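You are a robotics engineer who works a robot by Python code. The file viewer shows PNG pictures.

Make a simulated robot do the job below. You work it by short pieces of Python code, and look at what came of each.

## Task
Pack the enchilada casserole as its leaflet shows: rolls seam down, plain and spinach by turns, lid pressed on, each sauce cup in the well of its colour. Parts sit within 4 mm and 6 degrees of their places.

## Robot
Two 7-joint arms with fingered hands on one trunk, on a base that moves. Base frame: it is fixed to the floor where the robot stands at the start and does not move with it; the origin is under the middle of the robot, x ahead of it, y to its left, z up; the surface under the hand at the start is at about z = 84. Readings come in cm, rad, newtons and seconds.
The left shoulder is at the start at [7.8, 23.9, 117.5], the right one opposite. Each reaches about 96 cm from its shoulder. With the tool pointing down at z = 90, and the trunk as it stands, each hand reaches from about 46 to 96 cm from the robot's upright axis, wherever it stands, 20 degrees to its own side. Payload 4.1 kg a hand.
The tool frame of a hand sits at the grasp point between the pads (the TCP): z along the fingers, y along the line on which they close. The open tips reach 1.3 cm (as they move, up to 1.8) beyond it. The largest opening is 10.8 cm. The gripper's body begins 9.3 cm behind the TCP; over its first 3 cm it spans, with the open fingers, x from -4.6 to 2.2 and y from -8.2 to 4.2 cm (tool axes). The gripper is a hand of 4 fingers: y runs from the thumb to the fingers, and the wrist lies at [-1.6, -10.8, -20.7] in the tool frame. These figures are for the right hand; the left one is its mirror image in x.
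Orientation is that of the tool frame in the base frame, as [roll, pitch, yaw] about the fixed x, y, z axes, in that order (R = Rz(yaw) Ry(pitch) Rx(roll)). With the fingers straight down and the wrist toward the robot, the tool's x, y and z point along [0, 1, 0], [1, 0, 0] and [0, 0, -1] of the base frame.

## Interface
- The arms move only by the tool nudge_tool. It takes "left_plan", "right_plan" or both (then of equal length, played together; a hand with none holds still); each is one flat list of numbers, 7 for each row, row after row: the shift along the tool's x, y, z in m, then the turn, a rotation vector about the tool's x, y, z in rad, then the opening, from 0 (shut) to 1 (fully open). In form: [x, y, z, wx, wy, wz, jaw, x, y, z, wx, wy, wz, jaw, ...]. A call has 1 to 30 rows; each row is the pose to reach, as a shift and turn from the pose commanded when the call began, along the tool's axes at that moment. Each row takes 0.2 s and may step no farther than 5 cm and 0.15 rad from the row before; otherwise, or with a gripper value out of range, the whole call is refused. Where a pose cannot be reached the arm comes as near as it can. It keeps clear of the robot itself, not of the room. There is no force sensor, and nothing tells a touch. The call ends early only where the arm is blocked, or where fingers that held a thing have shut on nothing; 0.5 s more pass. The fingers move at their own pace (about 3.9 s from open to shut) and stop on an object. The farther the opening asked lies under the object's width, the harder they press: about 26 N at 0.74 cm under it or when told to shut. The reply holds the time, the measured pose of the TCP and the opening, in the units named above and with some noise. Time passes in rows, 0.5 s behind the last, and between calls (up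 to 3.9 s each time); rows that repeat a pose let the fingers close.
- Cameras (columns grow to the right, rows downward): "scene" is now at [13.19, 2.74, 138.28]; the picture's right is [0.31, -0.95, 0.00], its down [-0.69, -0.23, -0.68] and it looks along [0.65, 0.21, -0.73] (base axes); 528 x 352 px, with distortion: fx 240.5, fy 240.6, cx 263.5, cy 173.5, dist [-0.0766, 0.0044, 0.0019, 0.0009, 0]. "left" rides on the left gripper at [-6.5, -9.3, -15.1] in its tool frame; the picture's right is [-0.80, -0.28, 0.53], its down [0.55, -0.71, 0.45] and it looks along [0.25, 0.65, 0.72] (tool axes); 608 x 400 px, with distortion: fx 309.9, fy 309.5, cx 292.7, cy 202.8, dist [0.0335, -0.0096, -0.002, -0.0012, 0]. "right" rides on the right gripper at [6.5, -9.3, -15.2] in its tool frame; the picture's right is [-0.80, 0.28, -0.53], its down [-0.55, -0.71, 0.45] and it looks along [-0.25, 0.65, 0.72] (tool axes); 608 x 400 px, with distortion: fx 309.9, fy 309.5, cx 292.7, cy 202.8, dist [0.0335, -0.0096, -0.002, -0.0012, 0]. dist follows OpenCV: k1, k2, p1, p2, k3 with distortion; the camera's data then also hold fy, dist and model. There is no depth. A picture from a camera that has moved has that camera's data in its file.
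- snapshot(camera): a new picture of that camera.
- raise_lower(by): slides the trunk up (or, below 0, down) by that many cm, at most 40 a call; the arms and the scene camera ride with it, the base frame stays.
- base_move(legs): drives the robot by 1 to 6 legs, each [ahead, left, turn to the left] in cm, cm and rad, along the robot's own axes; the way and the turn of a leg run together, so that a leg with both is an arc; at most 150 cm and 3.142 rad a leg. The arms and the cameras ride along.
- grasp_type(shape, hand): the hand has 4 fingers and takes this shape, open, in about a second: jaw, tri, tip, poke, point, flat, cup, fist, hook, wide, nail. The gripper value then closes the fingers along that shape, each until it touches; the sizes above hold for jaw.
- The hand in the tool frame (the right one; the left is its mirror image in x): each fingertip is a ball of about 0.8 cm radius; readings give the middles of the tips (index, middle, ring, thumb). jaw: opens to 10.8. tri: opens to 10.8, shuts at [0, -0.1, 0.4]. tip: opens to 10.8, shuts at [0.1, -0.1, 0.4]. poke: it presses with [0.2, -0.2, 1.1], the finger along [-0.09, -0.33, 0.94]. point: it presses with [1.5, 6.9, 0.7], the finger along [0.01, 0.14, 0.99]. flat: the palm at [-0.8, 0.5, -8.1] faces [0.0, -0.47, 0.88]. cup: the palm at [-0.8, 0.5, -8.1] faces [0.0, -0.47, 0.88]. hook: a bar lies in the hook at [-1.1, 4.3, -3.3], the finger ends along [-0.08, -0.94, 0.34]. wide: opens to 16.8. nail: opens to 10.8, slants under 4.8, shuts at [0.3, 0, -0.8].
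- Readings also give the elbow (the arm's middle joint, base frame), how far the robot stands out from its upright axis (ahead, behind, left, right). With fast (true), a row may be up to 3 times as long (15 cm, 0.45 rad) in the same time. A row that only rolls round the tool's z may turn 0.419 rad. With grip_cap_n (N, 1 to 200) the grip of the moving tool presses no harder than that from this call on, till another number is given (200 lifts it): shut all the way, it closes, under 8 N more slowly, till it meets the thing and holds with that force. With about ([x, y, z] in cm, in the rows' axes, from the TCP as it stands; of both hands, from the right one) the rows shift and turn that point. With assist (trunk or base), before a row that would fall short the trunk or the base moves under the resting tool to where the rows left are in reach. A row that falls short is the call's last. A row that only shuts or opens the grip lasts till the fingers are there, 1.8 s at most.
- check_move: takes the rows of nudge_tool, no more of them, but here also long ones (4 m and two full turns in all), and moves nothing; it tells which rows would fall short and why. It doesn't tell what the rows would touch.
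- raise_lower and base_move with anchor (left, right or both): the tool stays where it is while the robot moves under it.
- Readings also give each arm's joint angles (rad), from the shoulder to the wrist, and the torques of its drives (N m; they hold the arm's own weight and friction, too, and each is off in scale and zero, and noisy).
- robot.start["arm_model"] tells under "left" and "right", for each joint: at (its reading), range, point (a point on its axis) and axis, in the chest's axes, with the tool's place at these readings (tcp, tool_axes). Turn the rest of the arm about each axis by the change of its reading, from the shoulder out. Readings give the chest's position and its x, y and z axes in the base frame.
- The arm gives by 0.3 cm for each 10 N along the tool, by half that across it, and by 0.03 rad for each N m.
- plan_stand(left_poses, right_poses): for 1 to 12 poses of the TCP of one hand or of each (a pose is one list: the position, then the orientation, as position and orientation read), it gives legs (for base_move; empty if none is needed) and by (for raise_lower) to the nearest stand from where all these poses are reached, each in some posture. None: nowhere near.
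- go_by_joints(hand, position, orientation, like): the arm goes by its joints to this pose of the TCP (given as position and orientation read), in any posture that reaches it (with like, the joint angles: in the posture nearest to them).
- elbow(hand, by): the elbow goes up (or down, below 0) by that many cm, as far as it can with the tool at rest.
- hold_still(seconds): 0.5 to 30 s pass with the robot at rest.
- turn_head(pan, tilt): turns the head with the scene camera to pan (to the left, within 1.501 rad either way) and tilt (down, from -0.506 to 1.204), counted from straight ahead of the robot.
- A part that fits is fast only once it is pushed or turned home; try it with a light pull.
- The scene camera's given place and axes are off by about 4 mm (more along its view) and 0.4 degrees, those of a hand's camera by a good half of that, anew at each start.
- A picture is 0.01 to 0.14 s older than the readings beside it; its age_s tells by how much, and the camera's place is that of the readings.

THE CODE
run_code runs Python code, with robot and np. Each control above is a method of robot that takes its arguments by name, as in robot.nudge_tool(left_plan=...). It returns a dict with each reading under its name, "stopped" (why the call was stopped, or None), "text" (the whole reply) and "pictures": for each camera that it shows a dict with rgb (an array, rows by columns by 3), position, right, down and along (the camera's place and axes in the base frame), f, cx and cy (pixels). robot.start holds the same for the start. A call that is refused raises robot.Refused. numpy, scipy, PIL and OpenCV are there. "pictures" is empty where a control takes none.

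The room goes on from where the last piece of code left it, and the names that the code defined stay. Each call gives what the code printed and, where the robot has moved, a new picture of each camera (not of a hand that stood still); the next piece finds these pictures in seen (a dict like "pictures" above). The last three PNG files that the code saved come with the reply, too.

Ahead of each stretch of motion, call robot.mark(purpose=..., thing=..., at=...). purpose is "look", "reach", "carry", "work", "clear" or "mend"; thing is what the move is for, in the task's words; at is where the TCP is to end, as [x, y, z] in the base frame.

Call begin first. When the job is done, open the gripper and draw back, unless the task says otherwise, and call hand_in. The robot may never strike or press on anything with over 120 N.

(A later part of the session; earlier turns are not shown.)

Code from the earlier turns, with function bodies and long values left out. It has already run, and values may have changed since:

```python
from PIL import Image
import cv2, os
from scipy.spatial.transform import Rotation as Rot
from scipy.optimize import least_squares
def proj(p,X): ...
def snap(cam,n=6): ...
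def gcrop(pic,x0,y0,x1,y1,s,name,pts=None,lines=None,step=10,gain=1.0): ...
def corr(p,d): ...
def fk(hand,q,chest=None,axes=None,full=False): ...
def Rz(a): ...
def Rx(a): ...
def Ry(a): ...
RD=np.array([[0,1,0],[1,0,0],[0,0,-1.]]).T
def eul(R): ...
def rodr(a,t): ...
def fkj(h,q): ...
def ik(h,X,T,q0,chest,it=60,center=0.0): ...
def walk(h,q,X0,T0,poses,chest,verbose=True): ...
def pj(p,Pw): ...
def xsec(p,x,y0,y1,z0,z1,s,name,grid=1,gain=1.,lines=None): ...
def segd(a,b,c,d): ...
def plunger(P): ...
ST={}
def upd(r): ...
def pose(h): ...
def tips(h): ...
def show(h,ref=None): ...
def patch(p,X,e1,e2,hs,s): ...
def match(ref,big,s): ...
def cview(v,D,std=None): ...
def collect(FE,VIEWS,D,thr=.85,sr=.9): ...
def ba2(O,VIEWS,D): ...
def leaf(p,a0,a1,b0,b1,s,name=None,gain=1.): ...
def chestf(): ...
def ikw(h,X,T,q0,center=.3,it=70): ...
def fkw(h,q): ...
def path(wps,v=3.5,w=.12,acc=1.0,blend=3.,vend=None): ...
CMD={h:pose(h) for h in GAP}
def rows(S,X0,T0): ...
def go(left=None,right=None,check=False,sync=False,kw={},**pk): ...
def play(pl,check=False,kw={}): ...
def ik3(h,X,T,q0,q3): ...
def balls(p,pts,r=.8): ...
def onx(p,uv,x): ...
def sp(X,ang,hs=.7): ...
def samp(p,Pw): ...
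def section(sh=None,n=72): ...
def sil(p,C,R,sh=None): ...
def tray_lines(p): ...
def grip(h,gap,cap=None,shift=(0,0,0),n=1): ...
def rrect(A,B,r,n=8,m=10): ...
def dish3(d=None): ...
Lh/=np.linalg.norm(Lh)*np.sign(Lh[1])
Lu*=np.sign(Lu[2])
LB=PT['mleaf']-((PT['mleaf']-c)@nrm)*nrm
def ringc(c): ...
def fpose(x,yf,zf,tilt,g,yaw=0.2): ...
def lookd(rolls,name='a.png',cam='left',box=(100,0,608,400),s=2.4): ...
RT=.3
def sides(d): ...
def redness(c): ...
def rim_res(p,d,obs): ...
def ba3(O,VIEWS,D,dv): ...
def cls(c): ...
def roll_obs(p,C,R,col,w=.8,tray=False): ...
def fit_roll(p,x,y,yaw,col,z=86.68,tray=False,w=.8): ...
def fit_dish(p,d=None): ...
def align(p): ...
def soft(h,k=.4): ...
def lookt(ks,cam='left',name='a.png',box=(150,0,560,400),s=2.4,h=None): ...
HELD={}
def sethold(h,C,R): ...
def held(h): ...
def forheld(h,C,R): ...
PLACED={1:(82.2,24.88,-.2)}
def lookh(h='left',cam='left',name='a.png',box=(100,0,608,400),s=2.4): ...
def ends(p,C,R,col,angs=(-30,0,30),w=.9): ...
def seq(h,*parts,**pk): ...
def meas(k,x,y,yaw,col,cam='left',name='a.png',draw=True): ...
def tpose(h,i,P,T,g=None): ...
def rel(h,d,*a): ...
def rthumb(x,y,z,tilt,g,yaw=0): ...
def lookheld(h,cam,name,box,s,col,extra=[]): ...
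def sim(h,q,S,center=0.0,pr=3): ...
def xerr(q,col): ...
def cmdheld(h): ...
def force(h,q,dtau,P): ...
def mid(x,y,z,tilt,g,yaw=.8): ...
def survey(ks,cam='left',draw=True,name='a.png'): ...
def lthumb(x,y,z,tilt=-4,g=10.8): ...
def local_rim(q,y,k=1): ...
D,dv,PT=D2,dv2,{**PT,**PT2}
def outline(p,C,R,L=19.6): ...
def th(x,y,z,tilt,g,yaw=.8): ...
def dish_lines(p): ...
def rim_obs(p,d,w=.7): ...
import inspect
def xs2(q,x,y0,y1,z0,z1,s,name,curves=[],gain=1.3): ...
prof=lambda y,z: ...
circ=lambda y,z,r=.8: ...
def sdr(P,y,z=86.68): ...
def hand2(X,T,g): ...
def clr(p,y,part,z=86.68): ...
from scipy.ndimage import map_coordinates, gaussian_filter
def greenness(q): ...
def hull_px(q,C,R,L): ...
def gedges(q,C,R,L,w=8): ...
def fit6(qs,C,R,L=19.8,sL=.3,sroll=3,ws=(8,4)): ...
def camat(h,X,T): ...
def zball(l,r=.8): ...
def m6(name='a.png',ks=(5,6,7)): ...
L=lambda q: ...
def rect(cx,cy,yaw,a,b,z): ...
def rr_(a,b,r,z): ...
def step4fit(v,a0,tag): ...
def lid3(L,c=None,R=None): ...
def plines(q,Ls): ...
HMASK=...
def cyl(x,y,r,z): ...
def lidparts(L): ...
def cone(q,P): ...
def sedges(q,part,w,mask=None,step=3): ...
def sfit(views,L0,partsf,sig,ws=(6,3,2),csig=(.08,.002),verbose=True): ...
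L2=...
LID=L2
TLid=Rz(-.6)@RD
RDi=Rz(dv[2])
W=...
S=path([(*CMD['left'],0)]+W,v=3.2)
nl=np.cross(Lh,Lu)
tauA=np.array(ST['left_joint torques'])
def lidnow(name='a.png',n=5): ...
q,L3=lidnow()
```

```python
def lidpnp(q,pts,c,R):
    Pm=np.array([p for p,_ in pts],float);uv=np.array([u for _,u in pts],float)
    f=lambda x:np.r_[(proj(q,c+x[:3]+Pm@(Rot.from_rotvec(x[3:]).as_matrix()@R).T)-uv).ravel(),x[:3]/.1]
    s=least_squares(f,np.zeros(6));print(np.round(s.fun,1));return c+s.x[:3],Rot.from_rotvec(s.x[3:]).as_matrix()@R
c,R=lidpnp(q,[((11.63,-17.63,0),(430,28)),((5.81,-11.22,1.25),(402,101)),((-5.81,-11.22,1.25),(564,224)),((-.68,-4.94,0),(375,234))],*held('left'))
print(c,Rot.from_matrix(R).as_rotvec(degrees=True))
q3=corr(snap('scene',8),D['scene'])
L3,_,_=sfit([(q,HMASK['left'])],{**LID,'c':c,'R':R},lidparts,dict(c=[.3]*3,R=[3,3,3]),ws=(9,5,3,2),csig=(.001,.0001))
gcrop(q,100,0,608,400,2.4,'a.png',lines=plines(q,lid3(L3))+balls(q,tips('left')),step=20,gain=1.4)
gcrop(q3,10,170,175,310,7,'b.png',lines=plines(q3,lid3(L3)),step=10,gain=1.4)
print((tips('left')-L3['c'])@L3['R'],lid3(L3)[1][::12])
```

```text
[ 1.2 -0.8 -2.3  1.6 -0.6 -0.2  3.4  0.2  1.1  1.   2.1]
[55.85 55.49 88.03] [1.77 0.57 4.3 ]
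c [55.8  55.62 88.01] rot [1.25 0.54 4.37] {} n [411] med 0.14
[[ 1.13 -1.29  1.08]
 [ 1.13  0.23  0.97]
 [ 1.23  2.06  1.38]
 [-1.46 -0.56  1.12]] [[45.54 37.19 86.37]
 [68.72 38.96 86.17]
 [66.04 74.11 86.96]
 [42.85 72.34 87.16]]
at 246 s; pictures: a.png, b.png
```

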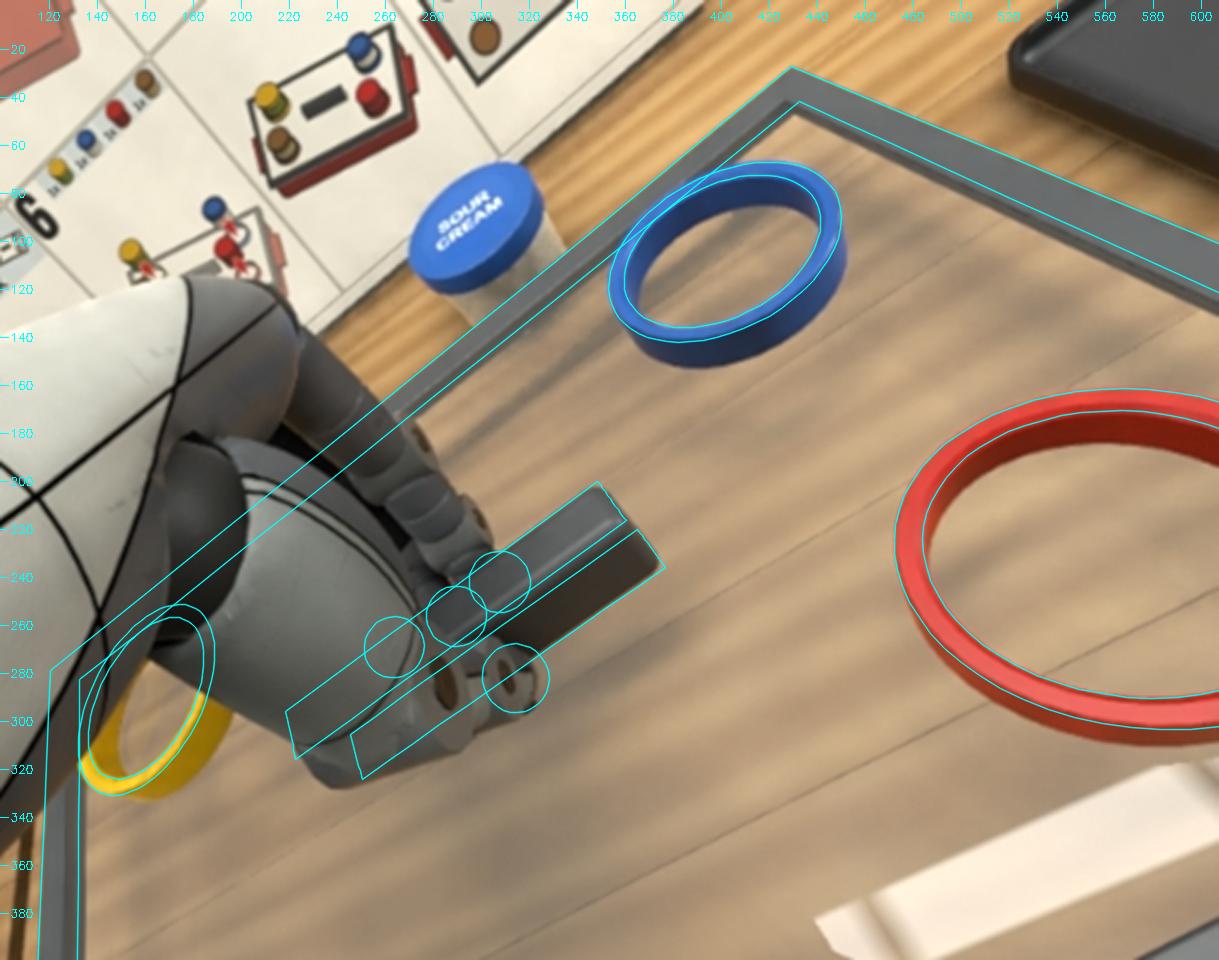

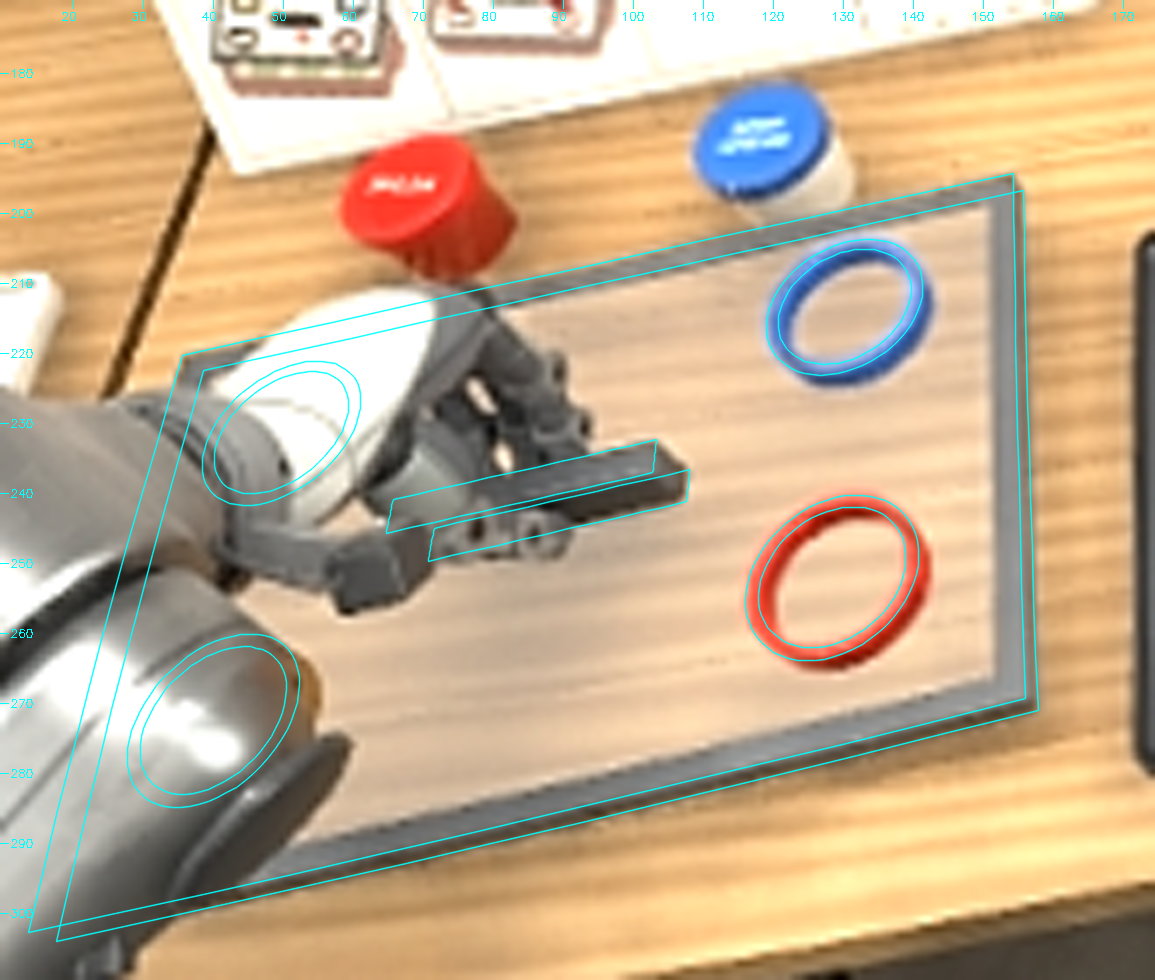

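```python
sethold('left',L3['c'],L3['R'])
W=[forheld('left',(56.6,55.0,91.0),Rz(3.5))+(1.2,1.6),forheld('left',(63.5,44,92.7),Rz(1.5))+(5,),forheld('left',(68,14.5,93.7),Rz(.4))+(7,),forheld('left',(80.5,11,93.7),RDi)+(2,),forheld('left',(dv[0],dv[1],92.6),RDi)]
S=path([(*CMD['left'],0)]+W,v=3.2,acc=.8);print(len(S),sim('left',ST['left_joint angles'],S,0,3))
r=play({'left':S},check=True)
if 'every row' in r['text']:
    play({'left':S});show('left');q,L3=lidnow()
    q2=corr(snap('right',6),D['right']);q3=corr(snap('scene',8),D['scene'])
    gcrop(q2,20,50,320,320,4,'b.png',lines=plines(q2,lid3(L3)[:2])+dish_lines(q2)[:1],step=20,gain=1.3)
    gcrop(q3,170,90,320,200,7,'c.png',lines=plines(q3,lid3(L3)[:2])+dish_lines(q3)[:1],step=10,gain=1.3)
```

```text
[55.95 55.03 90.01] e 0.0 mg 0.07 [-0.55  0.97  0.01  2.44  0.38 -1.13  0.81] elbow [ 14.53  72.61 109.14] pl 85
   [57.08 53.49 92.55] e 0.0 mg 0.03 [-0.5   1.    0.02  2.49  0.43 -1.18  0.85] elbow [ 16.65  73.26 109.66] pl 85
   [60.32 48.31 93.36] e 0.0 mg 0.03 [-0.27  1.   -0.15  2.49  0.4  -1.33  0.92] elbow [ 23.32  72.   107.06] pl 84
   [63.93 39.78 94.24] e 0.0 mg 0.06 [ 0.05  0.9  -0.4   2.45  0.33 -1.54  1.01] elbow [ 32.67  67.22 103.24] pl 80
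   [65.38 30.53 94.56] e 0.0 mg 0.12 [ 0.28  0.72 -0.62  2.39  0.22 -1.72  1.09] elbow [ 39.65  59.76 100.07] pl 71
   [66.79 21.28 94.88] e 0.0 mg 0.18 [ 0.46  0.53 -0.77  2.26  0.15 -1.83  1.14] elbow [44.87 51.35 98.87] pl 62
   [71.21 13.38 95.11] e 0.0 mg 0.22 [ 0.63  0.39 -0.81  2.02  0.16 -1.79  1.16] elbow [ 49.11  44.12 100.28] pl 55
   [78.75 10.8  95.13] e 0.0 mg 0.37 [ 0.75  0.36 -0.78  1.75  0.23 -1.64  1.11] elbow [ 52.37  41.15 103.24] pl 54
   [81.99 10.17 94.03] e 0.0 mg 0.46 [ 0.79  0.35 -0.79  1.61  0.25 -1.55  1.09] elbow [ 53.28  40.07 104.25] pl 54
25 (array([ 0.79,  0.35, -0.79,  1.61,  0.25, -1.55,  1.09]), np.float64(53.7), np.float64(98.9))
rows 25 every row is in reach
left fingertips at the last pose, as now bent (base frame): [[83.3, 9.5, 93.7], [83.3, 11.0, 93.7], [83.3, 12.8, 94.0], [80.6, 10.2, 93.8]]
rows 25
["left joints allow a turn about the tool's z of: [2.443, -1.745]"]
left t 252.2 X [81.94 10.23 94.18] rot [-1.44  0.3  85.26] gap 0.97 
  q [0.778, 0.34, -0.766, 1.623, 0.229, -1.55, 1.075] elbow [53.08, 40.52, 103.67] 
  tau [23.38, 4.18, 8.74, 6.43, -1.6, 0.81, 0.12] chest [10.92, 17.65, 127.84] 
  tips [[-0.99, 1.11, 0.32], [1.01, 1.13, 0.45], [2.65, 1.21, 0.04], [0.0, -1.4, 0.18]]
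model [82.02 10.9  92.75] [ 0.02 -0.09  0.25]
c [82.12 10.65 92.15] rot [ 0.76 -3.62  1.2 ] {} n [193] med 0.52
at 252 s; pictures: scene, left, a.png, b.png, c.png
```

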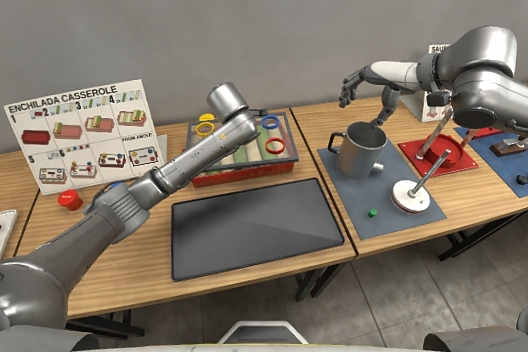

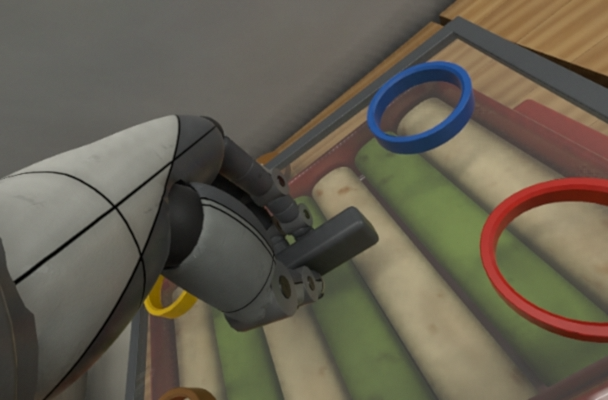

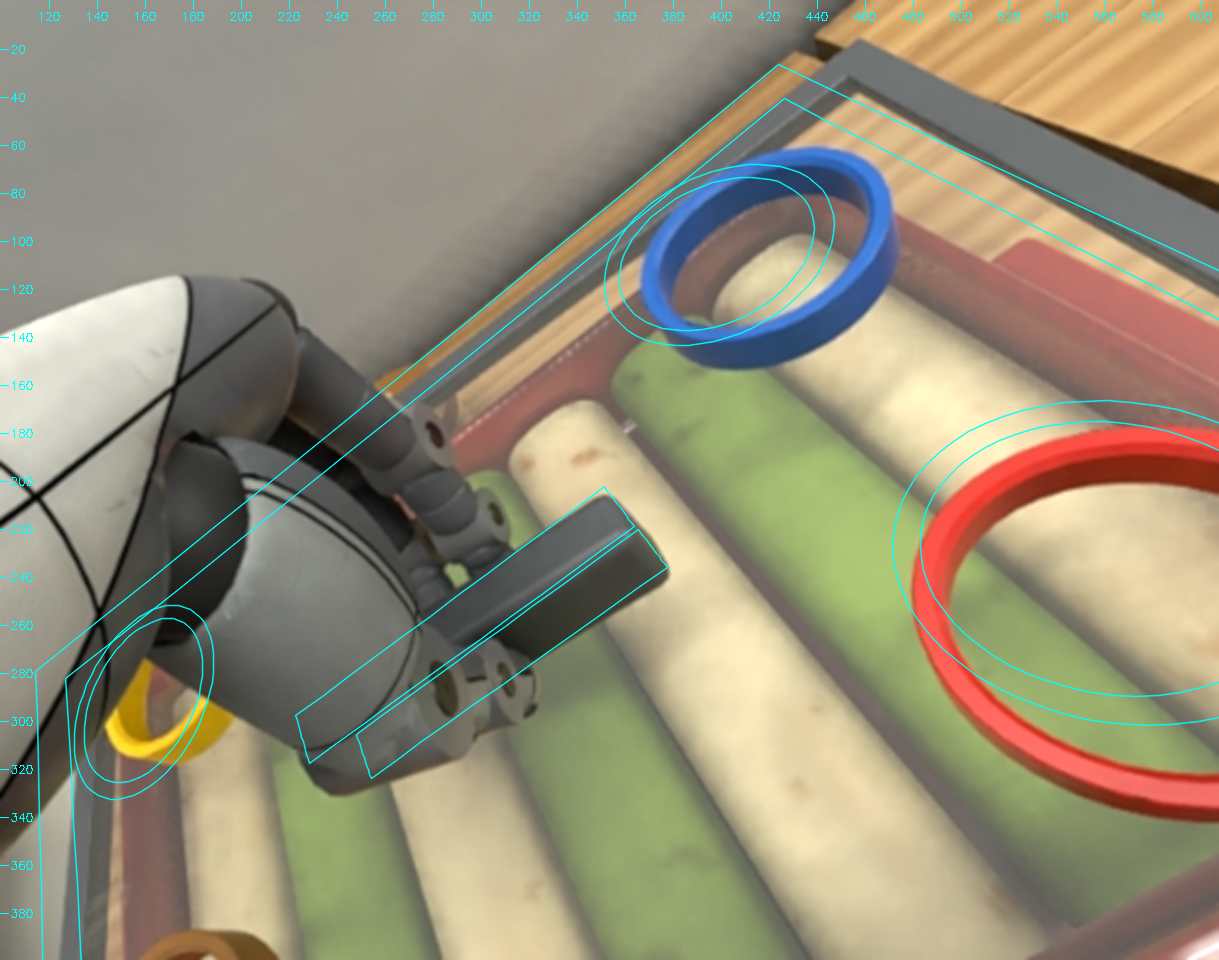

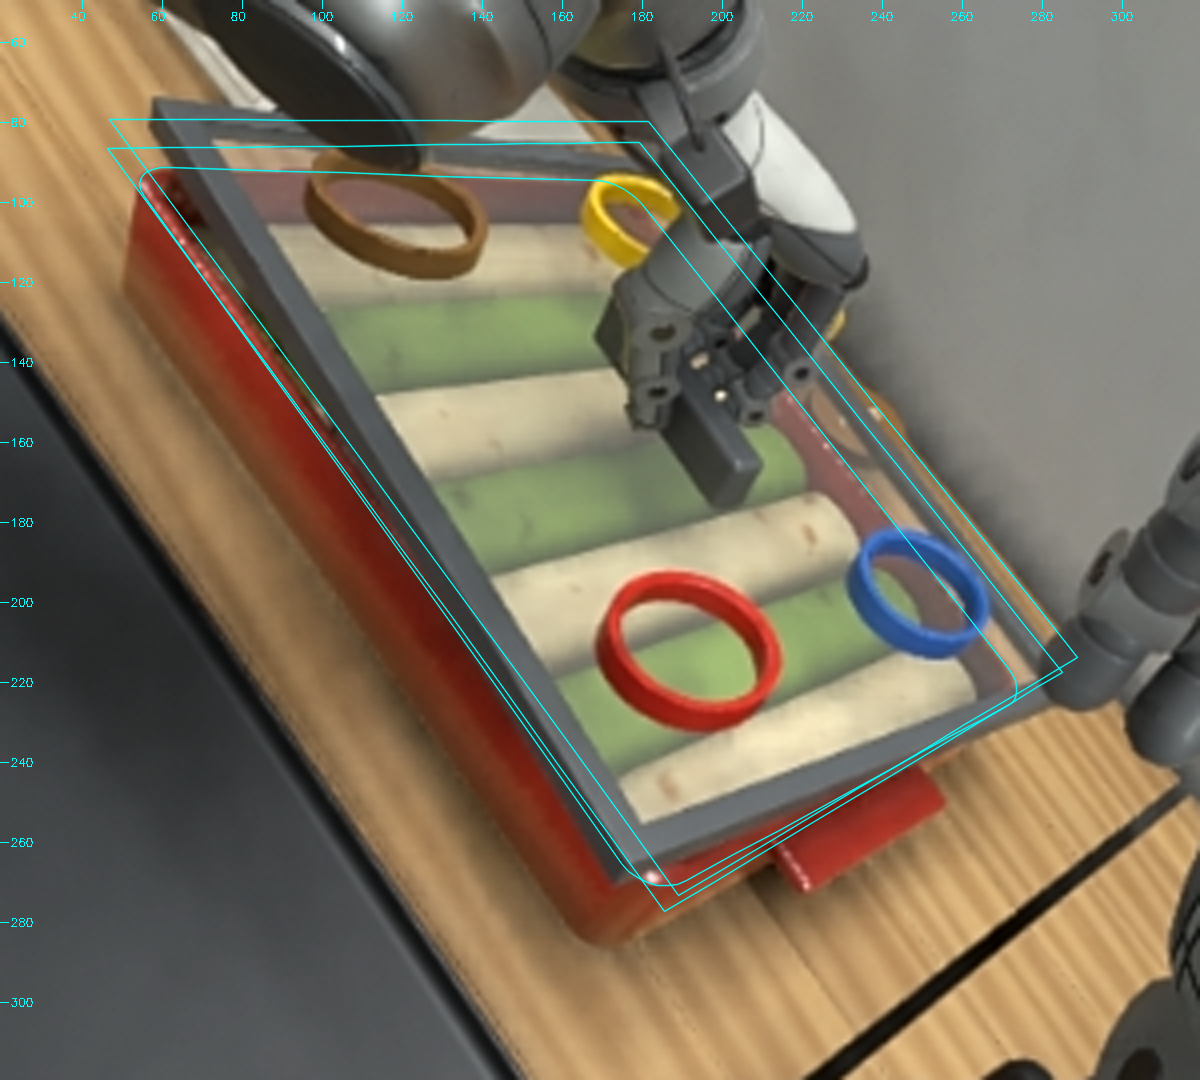

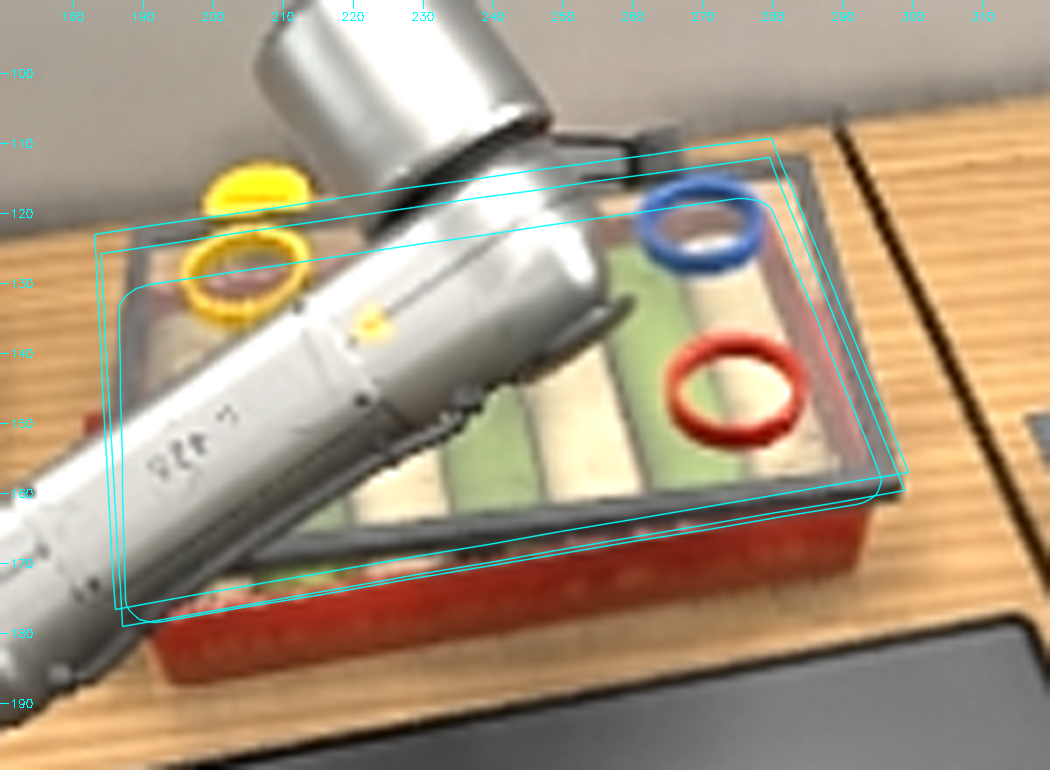

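```python
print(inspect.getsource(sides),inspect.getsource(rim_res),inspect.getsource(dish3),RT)
a=snap('left',1)['rgb'].astype(float);b=snap('left',1)['rgb'].astype(float);print('diff',np.abs(gaussian_filter(a-b,(1,1,0))).max())
q=corr(snap('left',8),D['left'])
c,R=lidpnp(q,[((11.63,-17.63,0),(458,16)),((5.81,-11.22,1.25),(419,101)),((-.68,-4.94,0),(379,240))],*held('left'))
L3,_,_=sfit([(q,HMASK['left'])],{**LID,'c':c,'R':R},lidparts,dict(c=[.3]*3,R=[3,3,3]),ws=(9,5,3,2),csig=(.001,.0001))
for qq,m in((q2,HMASK['right']),(q3,None)): sfit([(qq,m)],L3,lidparts,dict(c=[.3,.3,.05],R=[.2,.2,1]),ws=(3,2),csig=(.001,.0001))
gcrop(q,100,0,608,400,2.4,'a.png',lines=plines(q,lid3(L3))+dish_lines(q)[:2],step=20,gain=1.4)
gcrop(q2,20,50,320,320,4,'b.png',lines=plines(q2,lid3(L3))+dish_lines(q2),step=20,gain=1.3)
gcrop(q3,170,90,320,200,7,'c.png',lines=plines(q3,lid3(L3)[:2])+dish_lines(q3),step=10,gain=1.3)
```

```text
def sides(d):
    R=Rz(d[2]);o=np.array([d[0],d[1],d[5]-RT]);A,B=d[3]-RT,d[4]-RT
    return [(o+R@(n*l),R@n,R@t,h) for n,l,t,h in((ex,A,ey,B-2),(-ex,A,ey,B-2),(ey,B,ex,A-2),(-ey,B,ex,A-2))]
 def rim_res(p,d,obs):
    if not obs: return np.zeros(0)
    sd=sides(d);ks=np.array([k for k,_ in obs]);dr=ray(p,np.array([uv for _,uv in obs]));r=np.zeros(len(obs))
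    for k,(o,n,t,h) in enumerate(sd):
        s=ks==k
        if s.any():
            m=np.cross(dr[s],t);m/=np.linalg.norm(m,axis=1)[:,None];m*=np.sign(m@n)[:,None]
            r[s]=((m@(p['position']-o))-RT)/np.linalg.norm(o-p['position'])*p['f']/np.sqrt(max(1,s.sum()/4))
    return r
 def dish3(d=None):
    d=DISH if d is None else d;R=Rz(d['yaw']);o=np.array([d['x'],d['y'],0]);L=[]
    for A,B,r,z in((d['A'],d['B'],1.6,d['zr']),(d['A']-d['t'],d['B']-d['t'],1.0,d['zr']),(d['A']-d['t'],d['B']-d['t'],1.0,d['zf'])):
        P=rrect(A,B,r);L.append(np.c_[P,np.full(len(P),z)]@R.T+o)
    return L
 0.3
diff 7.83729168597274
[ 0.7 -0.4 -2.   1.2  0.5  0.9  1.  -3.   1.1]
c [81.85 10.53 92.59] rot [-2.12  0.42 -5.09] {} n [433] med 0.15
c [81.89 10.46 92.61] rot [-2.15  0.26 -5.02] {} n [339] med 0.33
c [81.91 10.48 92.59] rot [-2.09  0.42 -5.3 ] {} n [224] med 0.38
at 252 s; pictures: a.png, b.png, c.png
```

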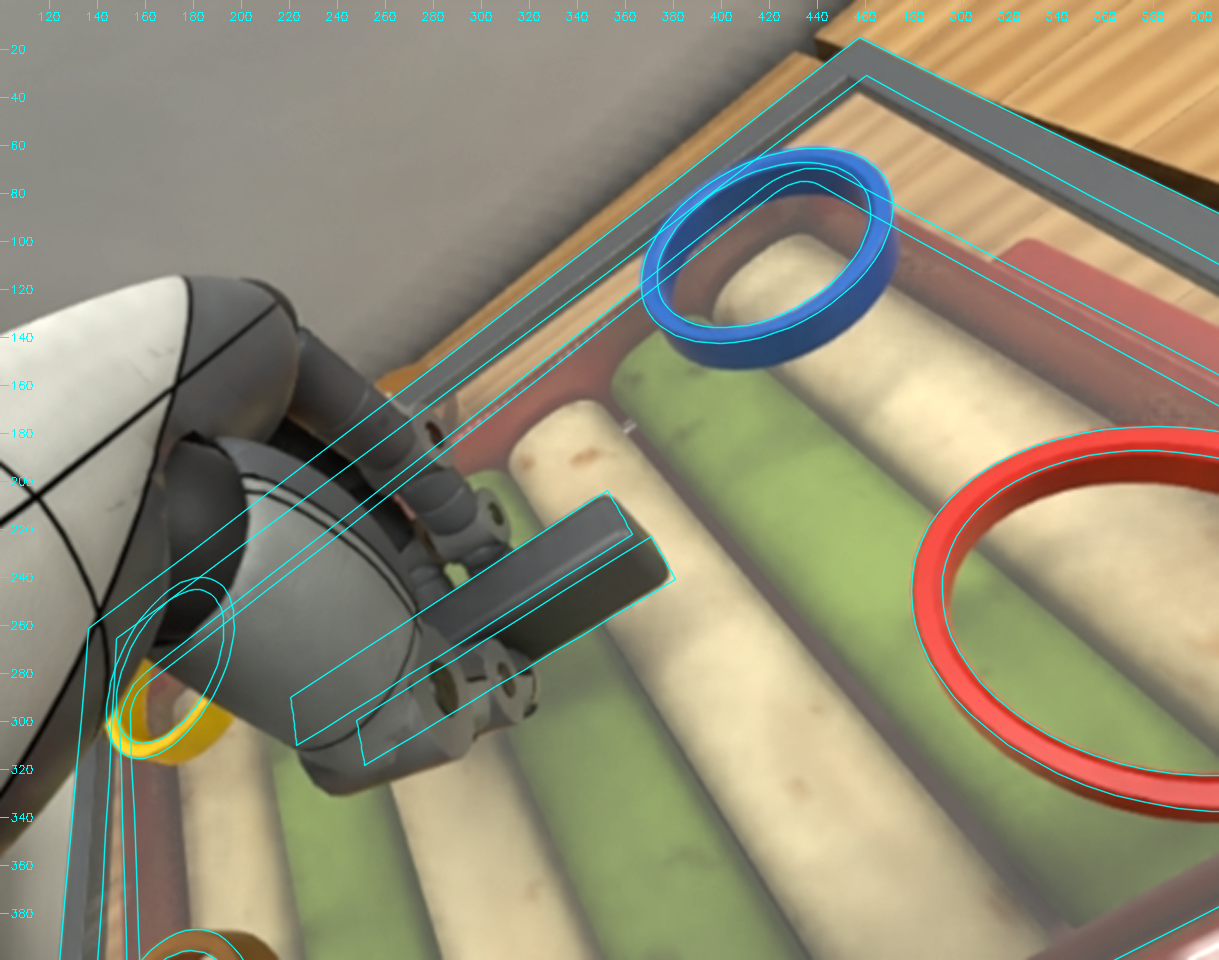

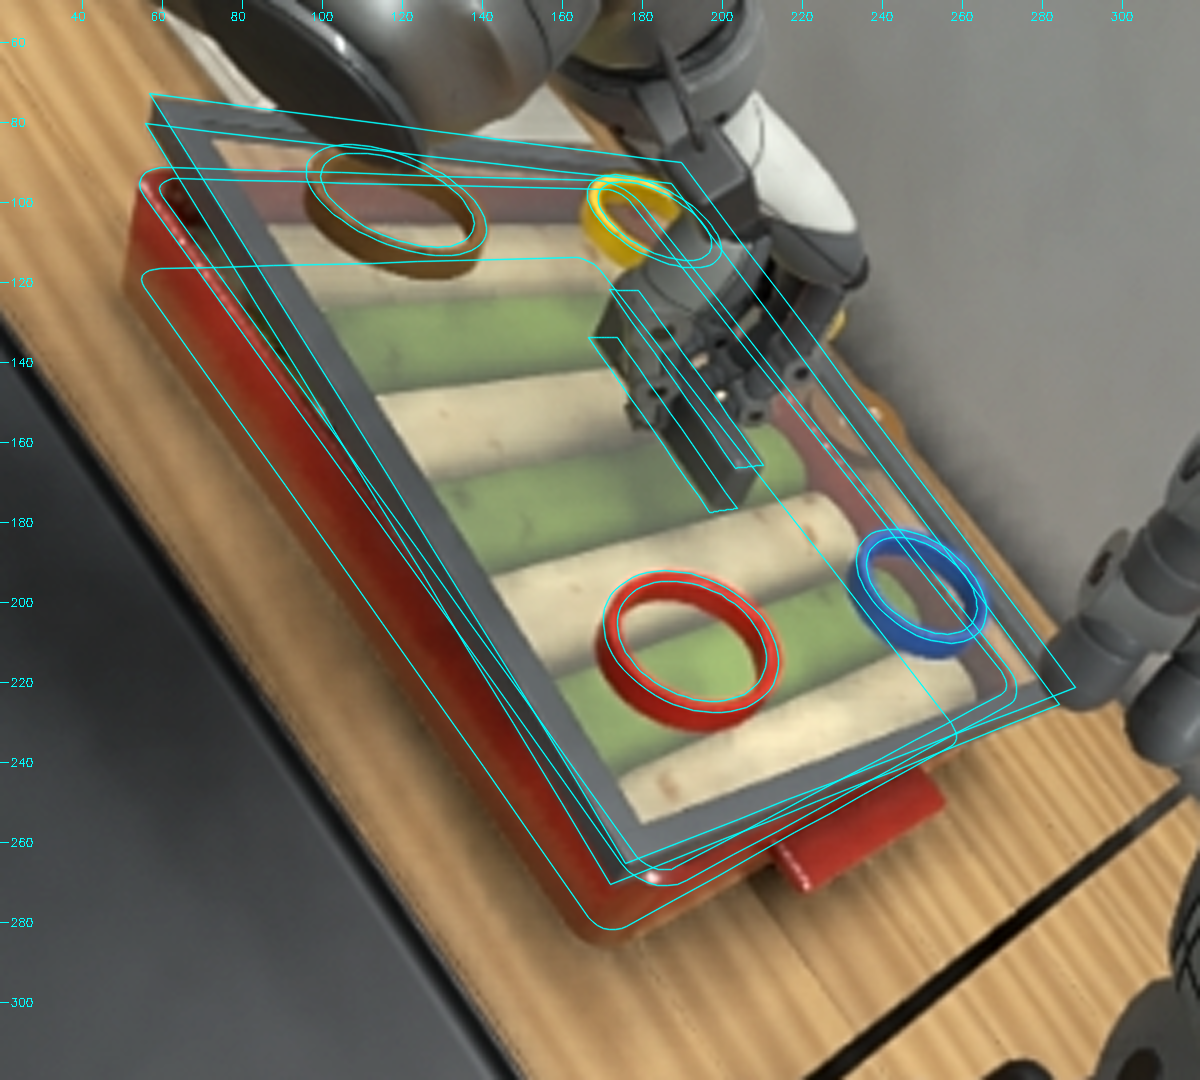

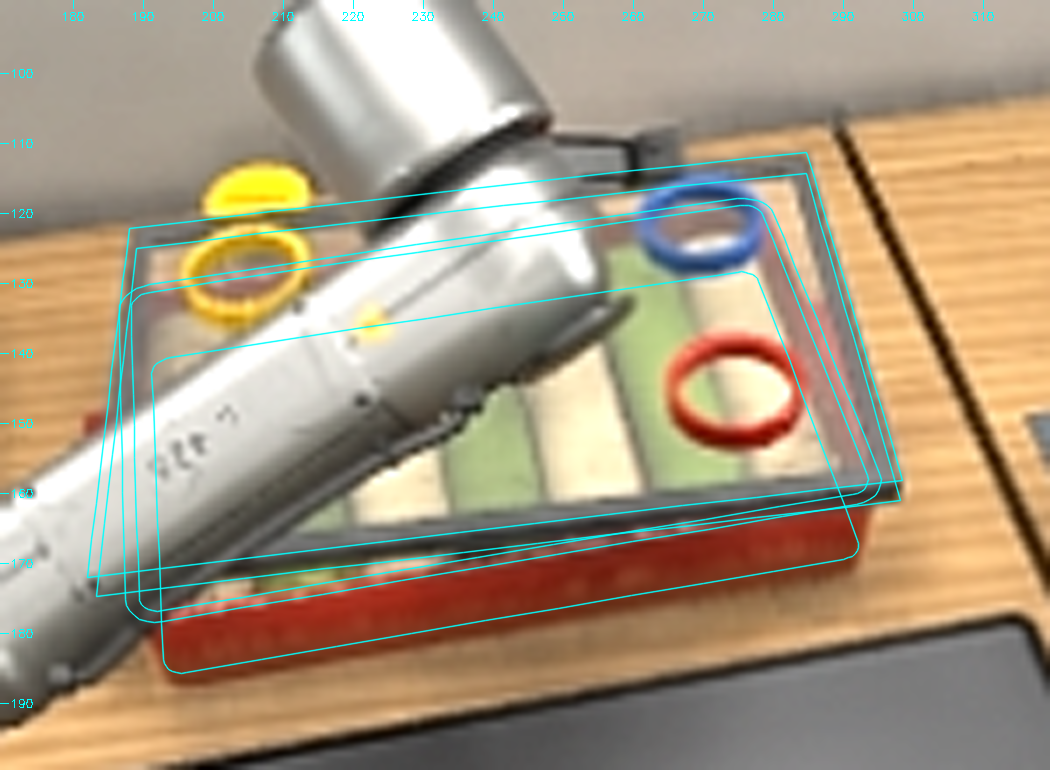

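```python
def inside(q,d,P,mg=2): return (d@cone(q,P)[1].T).max(1)<mg/q['f']
def rim_thru(q,L,d,mask,w=4):
    Ps=lidparts(L);out=[];W_=lambda P:L['c']+np.array(P)@L['R'].T
    for k,(o,n,t,h) in enumerate(sides(d)):
        v=o-q['position'];m=np.cross(v,t);m/=np.linalg.norm(m);m*=np.sign(m@n)
        if m[2]<0: continue
        P=o+RT*m+np.arange(-h,h,.3)[:,None]*t;dd=P-q['position'];dd/=np.linalg.norm(dd,axis=1)[:,None]
        ok=(dd@q['along']>.6)
        for part in(Ps[1],Ps[2],Ps[4],Ps[6],Ps[8]): ok&=~inside(q,dd,part[0],5)
        ok&=(inside(q,dd,W_(rect(0,0,0,L['a']-.3,L['b']-.3,-L['t'])[:4]),-3)&inside(q,dd,W_(rect(0,0,0,L['a']-1.15,L['b']-1.15,-.3)[:4]),-3))|~inside(q,dd,Ps[0][0],3)
        if not ok.any(): continue
        dd=dd[ok];us=np.arange(-w-1.5,w+1.51,.25);c,okk=samp(q,q['position']+30*(dd[:,None]+us[None,:,None]*m/q['f']));uv=proj(q,q['position']+30*dd)
        g=gaussian_filter(c[...,1]-.35*c[...,0],(0,1.5));g=g[:,2:]-g[:,:-2]
        for i in range(len(dd)):
            j=g[i].argmax()
            if not okk[i].all() or j<5 or j>len(us)-8 or g[i,j]<2.5 or (mask is not None and cv2.pointPolygonTest(mask,(float(uv[i,0]),float(uv[i,1])),True)>-3): continue
            ww=np.maximum(g[i,j-5:j+6]-.6*g[i,j],0);out.append((k,proj(q,q['position']+30*(dd[i]+m*(us[j-4:j+7]*ww).sum()/ww.sum()/q['f']))[0]))
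    return out
def dish_thru(q,L,mask,sz=.12):
    d=np.array(dv,float)
    for w in(5,3):
        ob=rim_thru(q,L,d,mask,w if q['f']>300 else 2);mk=lambda t:np.array(dv)+[t[0],t[1],t[2],0,0,t[3]]
        s=least_squares(lambda t:np.r_[rim_res(q,mk(t),ob)/.3,t/[.12,.12,.15,sz]],np.zeros(4),loss='soft_l1');d=mk(s.x)
    print('dish',d[[0,1,2,5]],np.bincount([k for k,_ in ob],minlength=4));return d,ob
d,ob=dish_thru(q,L3,HMASK['left']);dish_thru(q2,L3,HMASK['right']);dish_thru(q3,L3,None)
for k in(3,4,5,6,7): print(k,PLACED[k],fit_roll(q,*PLACED[k],1 if k%2 else 2,86.68+d[5]-dv[5],w=.5))
sethold('left',L3['c'],L3['R'])
go(left=[forheld('left',(d[0],d[1],d[5]+1.3+.75),Rz(d[2]))+(0,.55)],acc=.12)
q,L3=lidnow();d,ob=dish_thru(q,L3,HMASK['left'])
gcrop(q,100,0,608,400,2.4,'a.png',lines=plines(q,lid3(L3)),pts=[u for _,u in ob],step=20,gain=1.4)
```

```text
dish [82.03 11.01  0.11 89.61] [23  0 15 21]
dish [82.1  10.71  0.23 89.72] [35  0  3  0]
dish [82.01 10.83  0.26 89.72] [19  0  0  0]
3 (81.91, 15.54, 0.3) []
4 (82.19, 10.94, 0.1) []
5 (82.1, 6.24, 0.3) []
6 (82.18, 1.33, 0.3) []
7 (82.08, -3.3, 0.3) []
rows 8
["left joints allow a turn about the tool's z of: [2.443, -1.745]"]
model [82.   11.04 91.6 ] [-0.18  0.05  0.41]
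c [82.06 10.96 91.75] rot [0.59 0.61 0.75] {} n [430] med 0.13
dish [82.   10.82  0.46 89.65] [22  0 20  0]
at 254 s; pictures: scene, left, a.png
```

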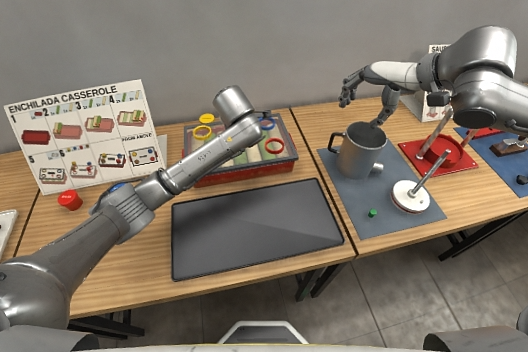

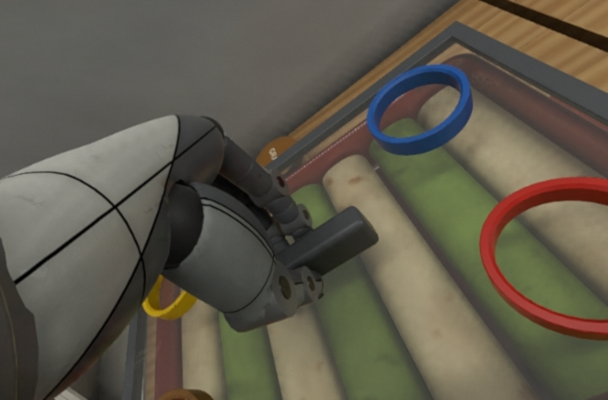

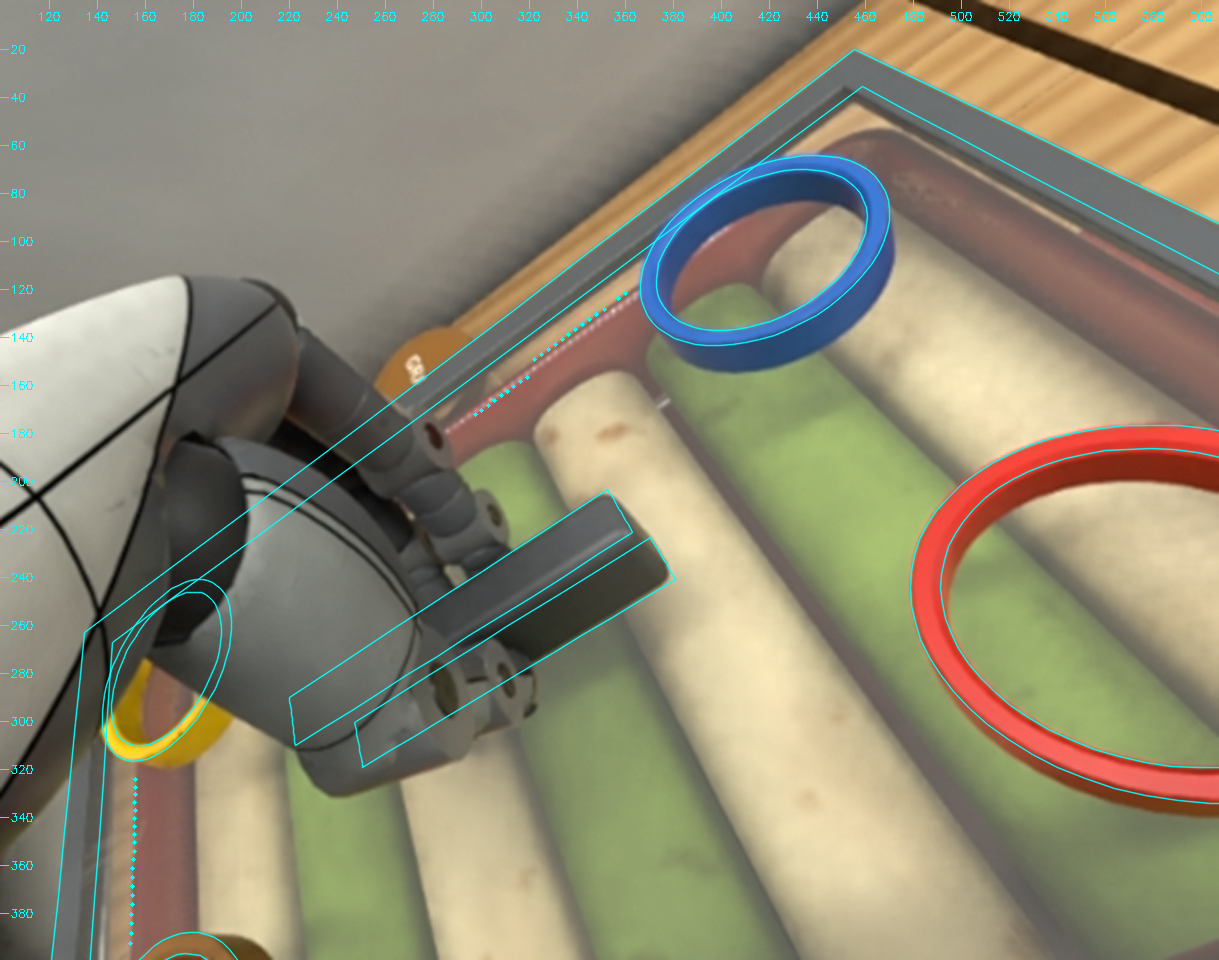

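```python
q=corr(snap('left',12),D['left']);L3,_,_=sfit([(q,HMASK['left'])],L3,lidparts,dict(c=[.3]*3,R=[3,3,3]),ws=(3,2),csig=(.001,.0001))
def rimsil(q,d):
    o_=[]
    for k,(o,n,t,h) in enumerate(sides(d)):
        v=o-q['position'];m=np.cross(v,t);m/=np.linalg.norm(m);m*=np.sign(m[2]);o_.append(o+RT*m+np.linspace(-h,h,30)[:,None]*t)
    return o_
d=np.array(dv)+[0,.1,0,0,0,-.15]
def strips(q,d,name,s=60,gain=1.8):
    ims=[]
    for k,(o,n,t,h) in enumerate(sides(d)):
        v=o-q['position'];m=np.cross(v,t);m/=np.linalg.norm(m);m*=np.sign(m[2]);us=np.arange(1.6,-1.6,-1/s);ss=np.linspace(-h-2.5,h+2.5,1100)
        c,ok=samp(q,o+RT*m+us[:,None,None]*n+ss[None,:,None]*t);im=np.clip(c*gain,0,255).astype(np.uint8).copy()
        for x in range(0,1100,50):
            for u in(-.5,0,.5): cv2.line(im,(x,int(round((1.6-u)*s))),(x+(14 if u==0 else 5),int(round((1.6-u)*s))),(0,255,255))
        ims.append(im);ims.append(np.zeros((6,1100,3),np.uint8))
    Image.fromarray(np.concatenate(ims)).save(name)
strips(q,d,'a.png')
q2=corr(snap('right',10),D['right']);q3=corr(snap('scene',12),D['scene'])
Lr,_,_=sfit([(q2,HMASK['right'])],L3,lidparts,dict(c=[.3,.3,.1],R=[.5,.5,1]),ws=(3,2),csig=(.001,.0001))
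Ls,_,_=sfit([(q3,None)],L3,lidparts,dict(c=[.3,.3,.1],R=[.5,.5,1]),ws=(3,2),csig=(.001,.0001))
gcrop(q2,30,60,310,300,4.4,'b.png',lines=plines(q2,lid3(Lr)[:2])+dish_lines(q2)[:1],step=20,gain=1.3)
gcrop(q3,170,90,320,200,8,'c.png',lines=plines(q3,lid3(Ls)[:2])+dish_lines(q3)[:1],step=10,gain=1.3)
```

```text
c [82.06 10.96 91.75] rot [0.6  0.61 0.75] {} n [428] med 0.13
c [82.01 11.01 91.75] rot [0.39 0.43 0.64] {} n [355] med 0.36
c [82.04 10.98 91.75] rot [0.68 0.61 0.83] {} n [220] med 0.65
at 254 s; pictures: a.png, b.png, c.png
```

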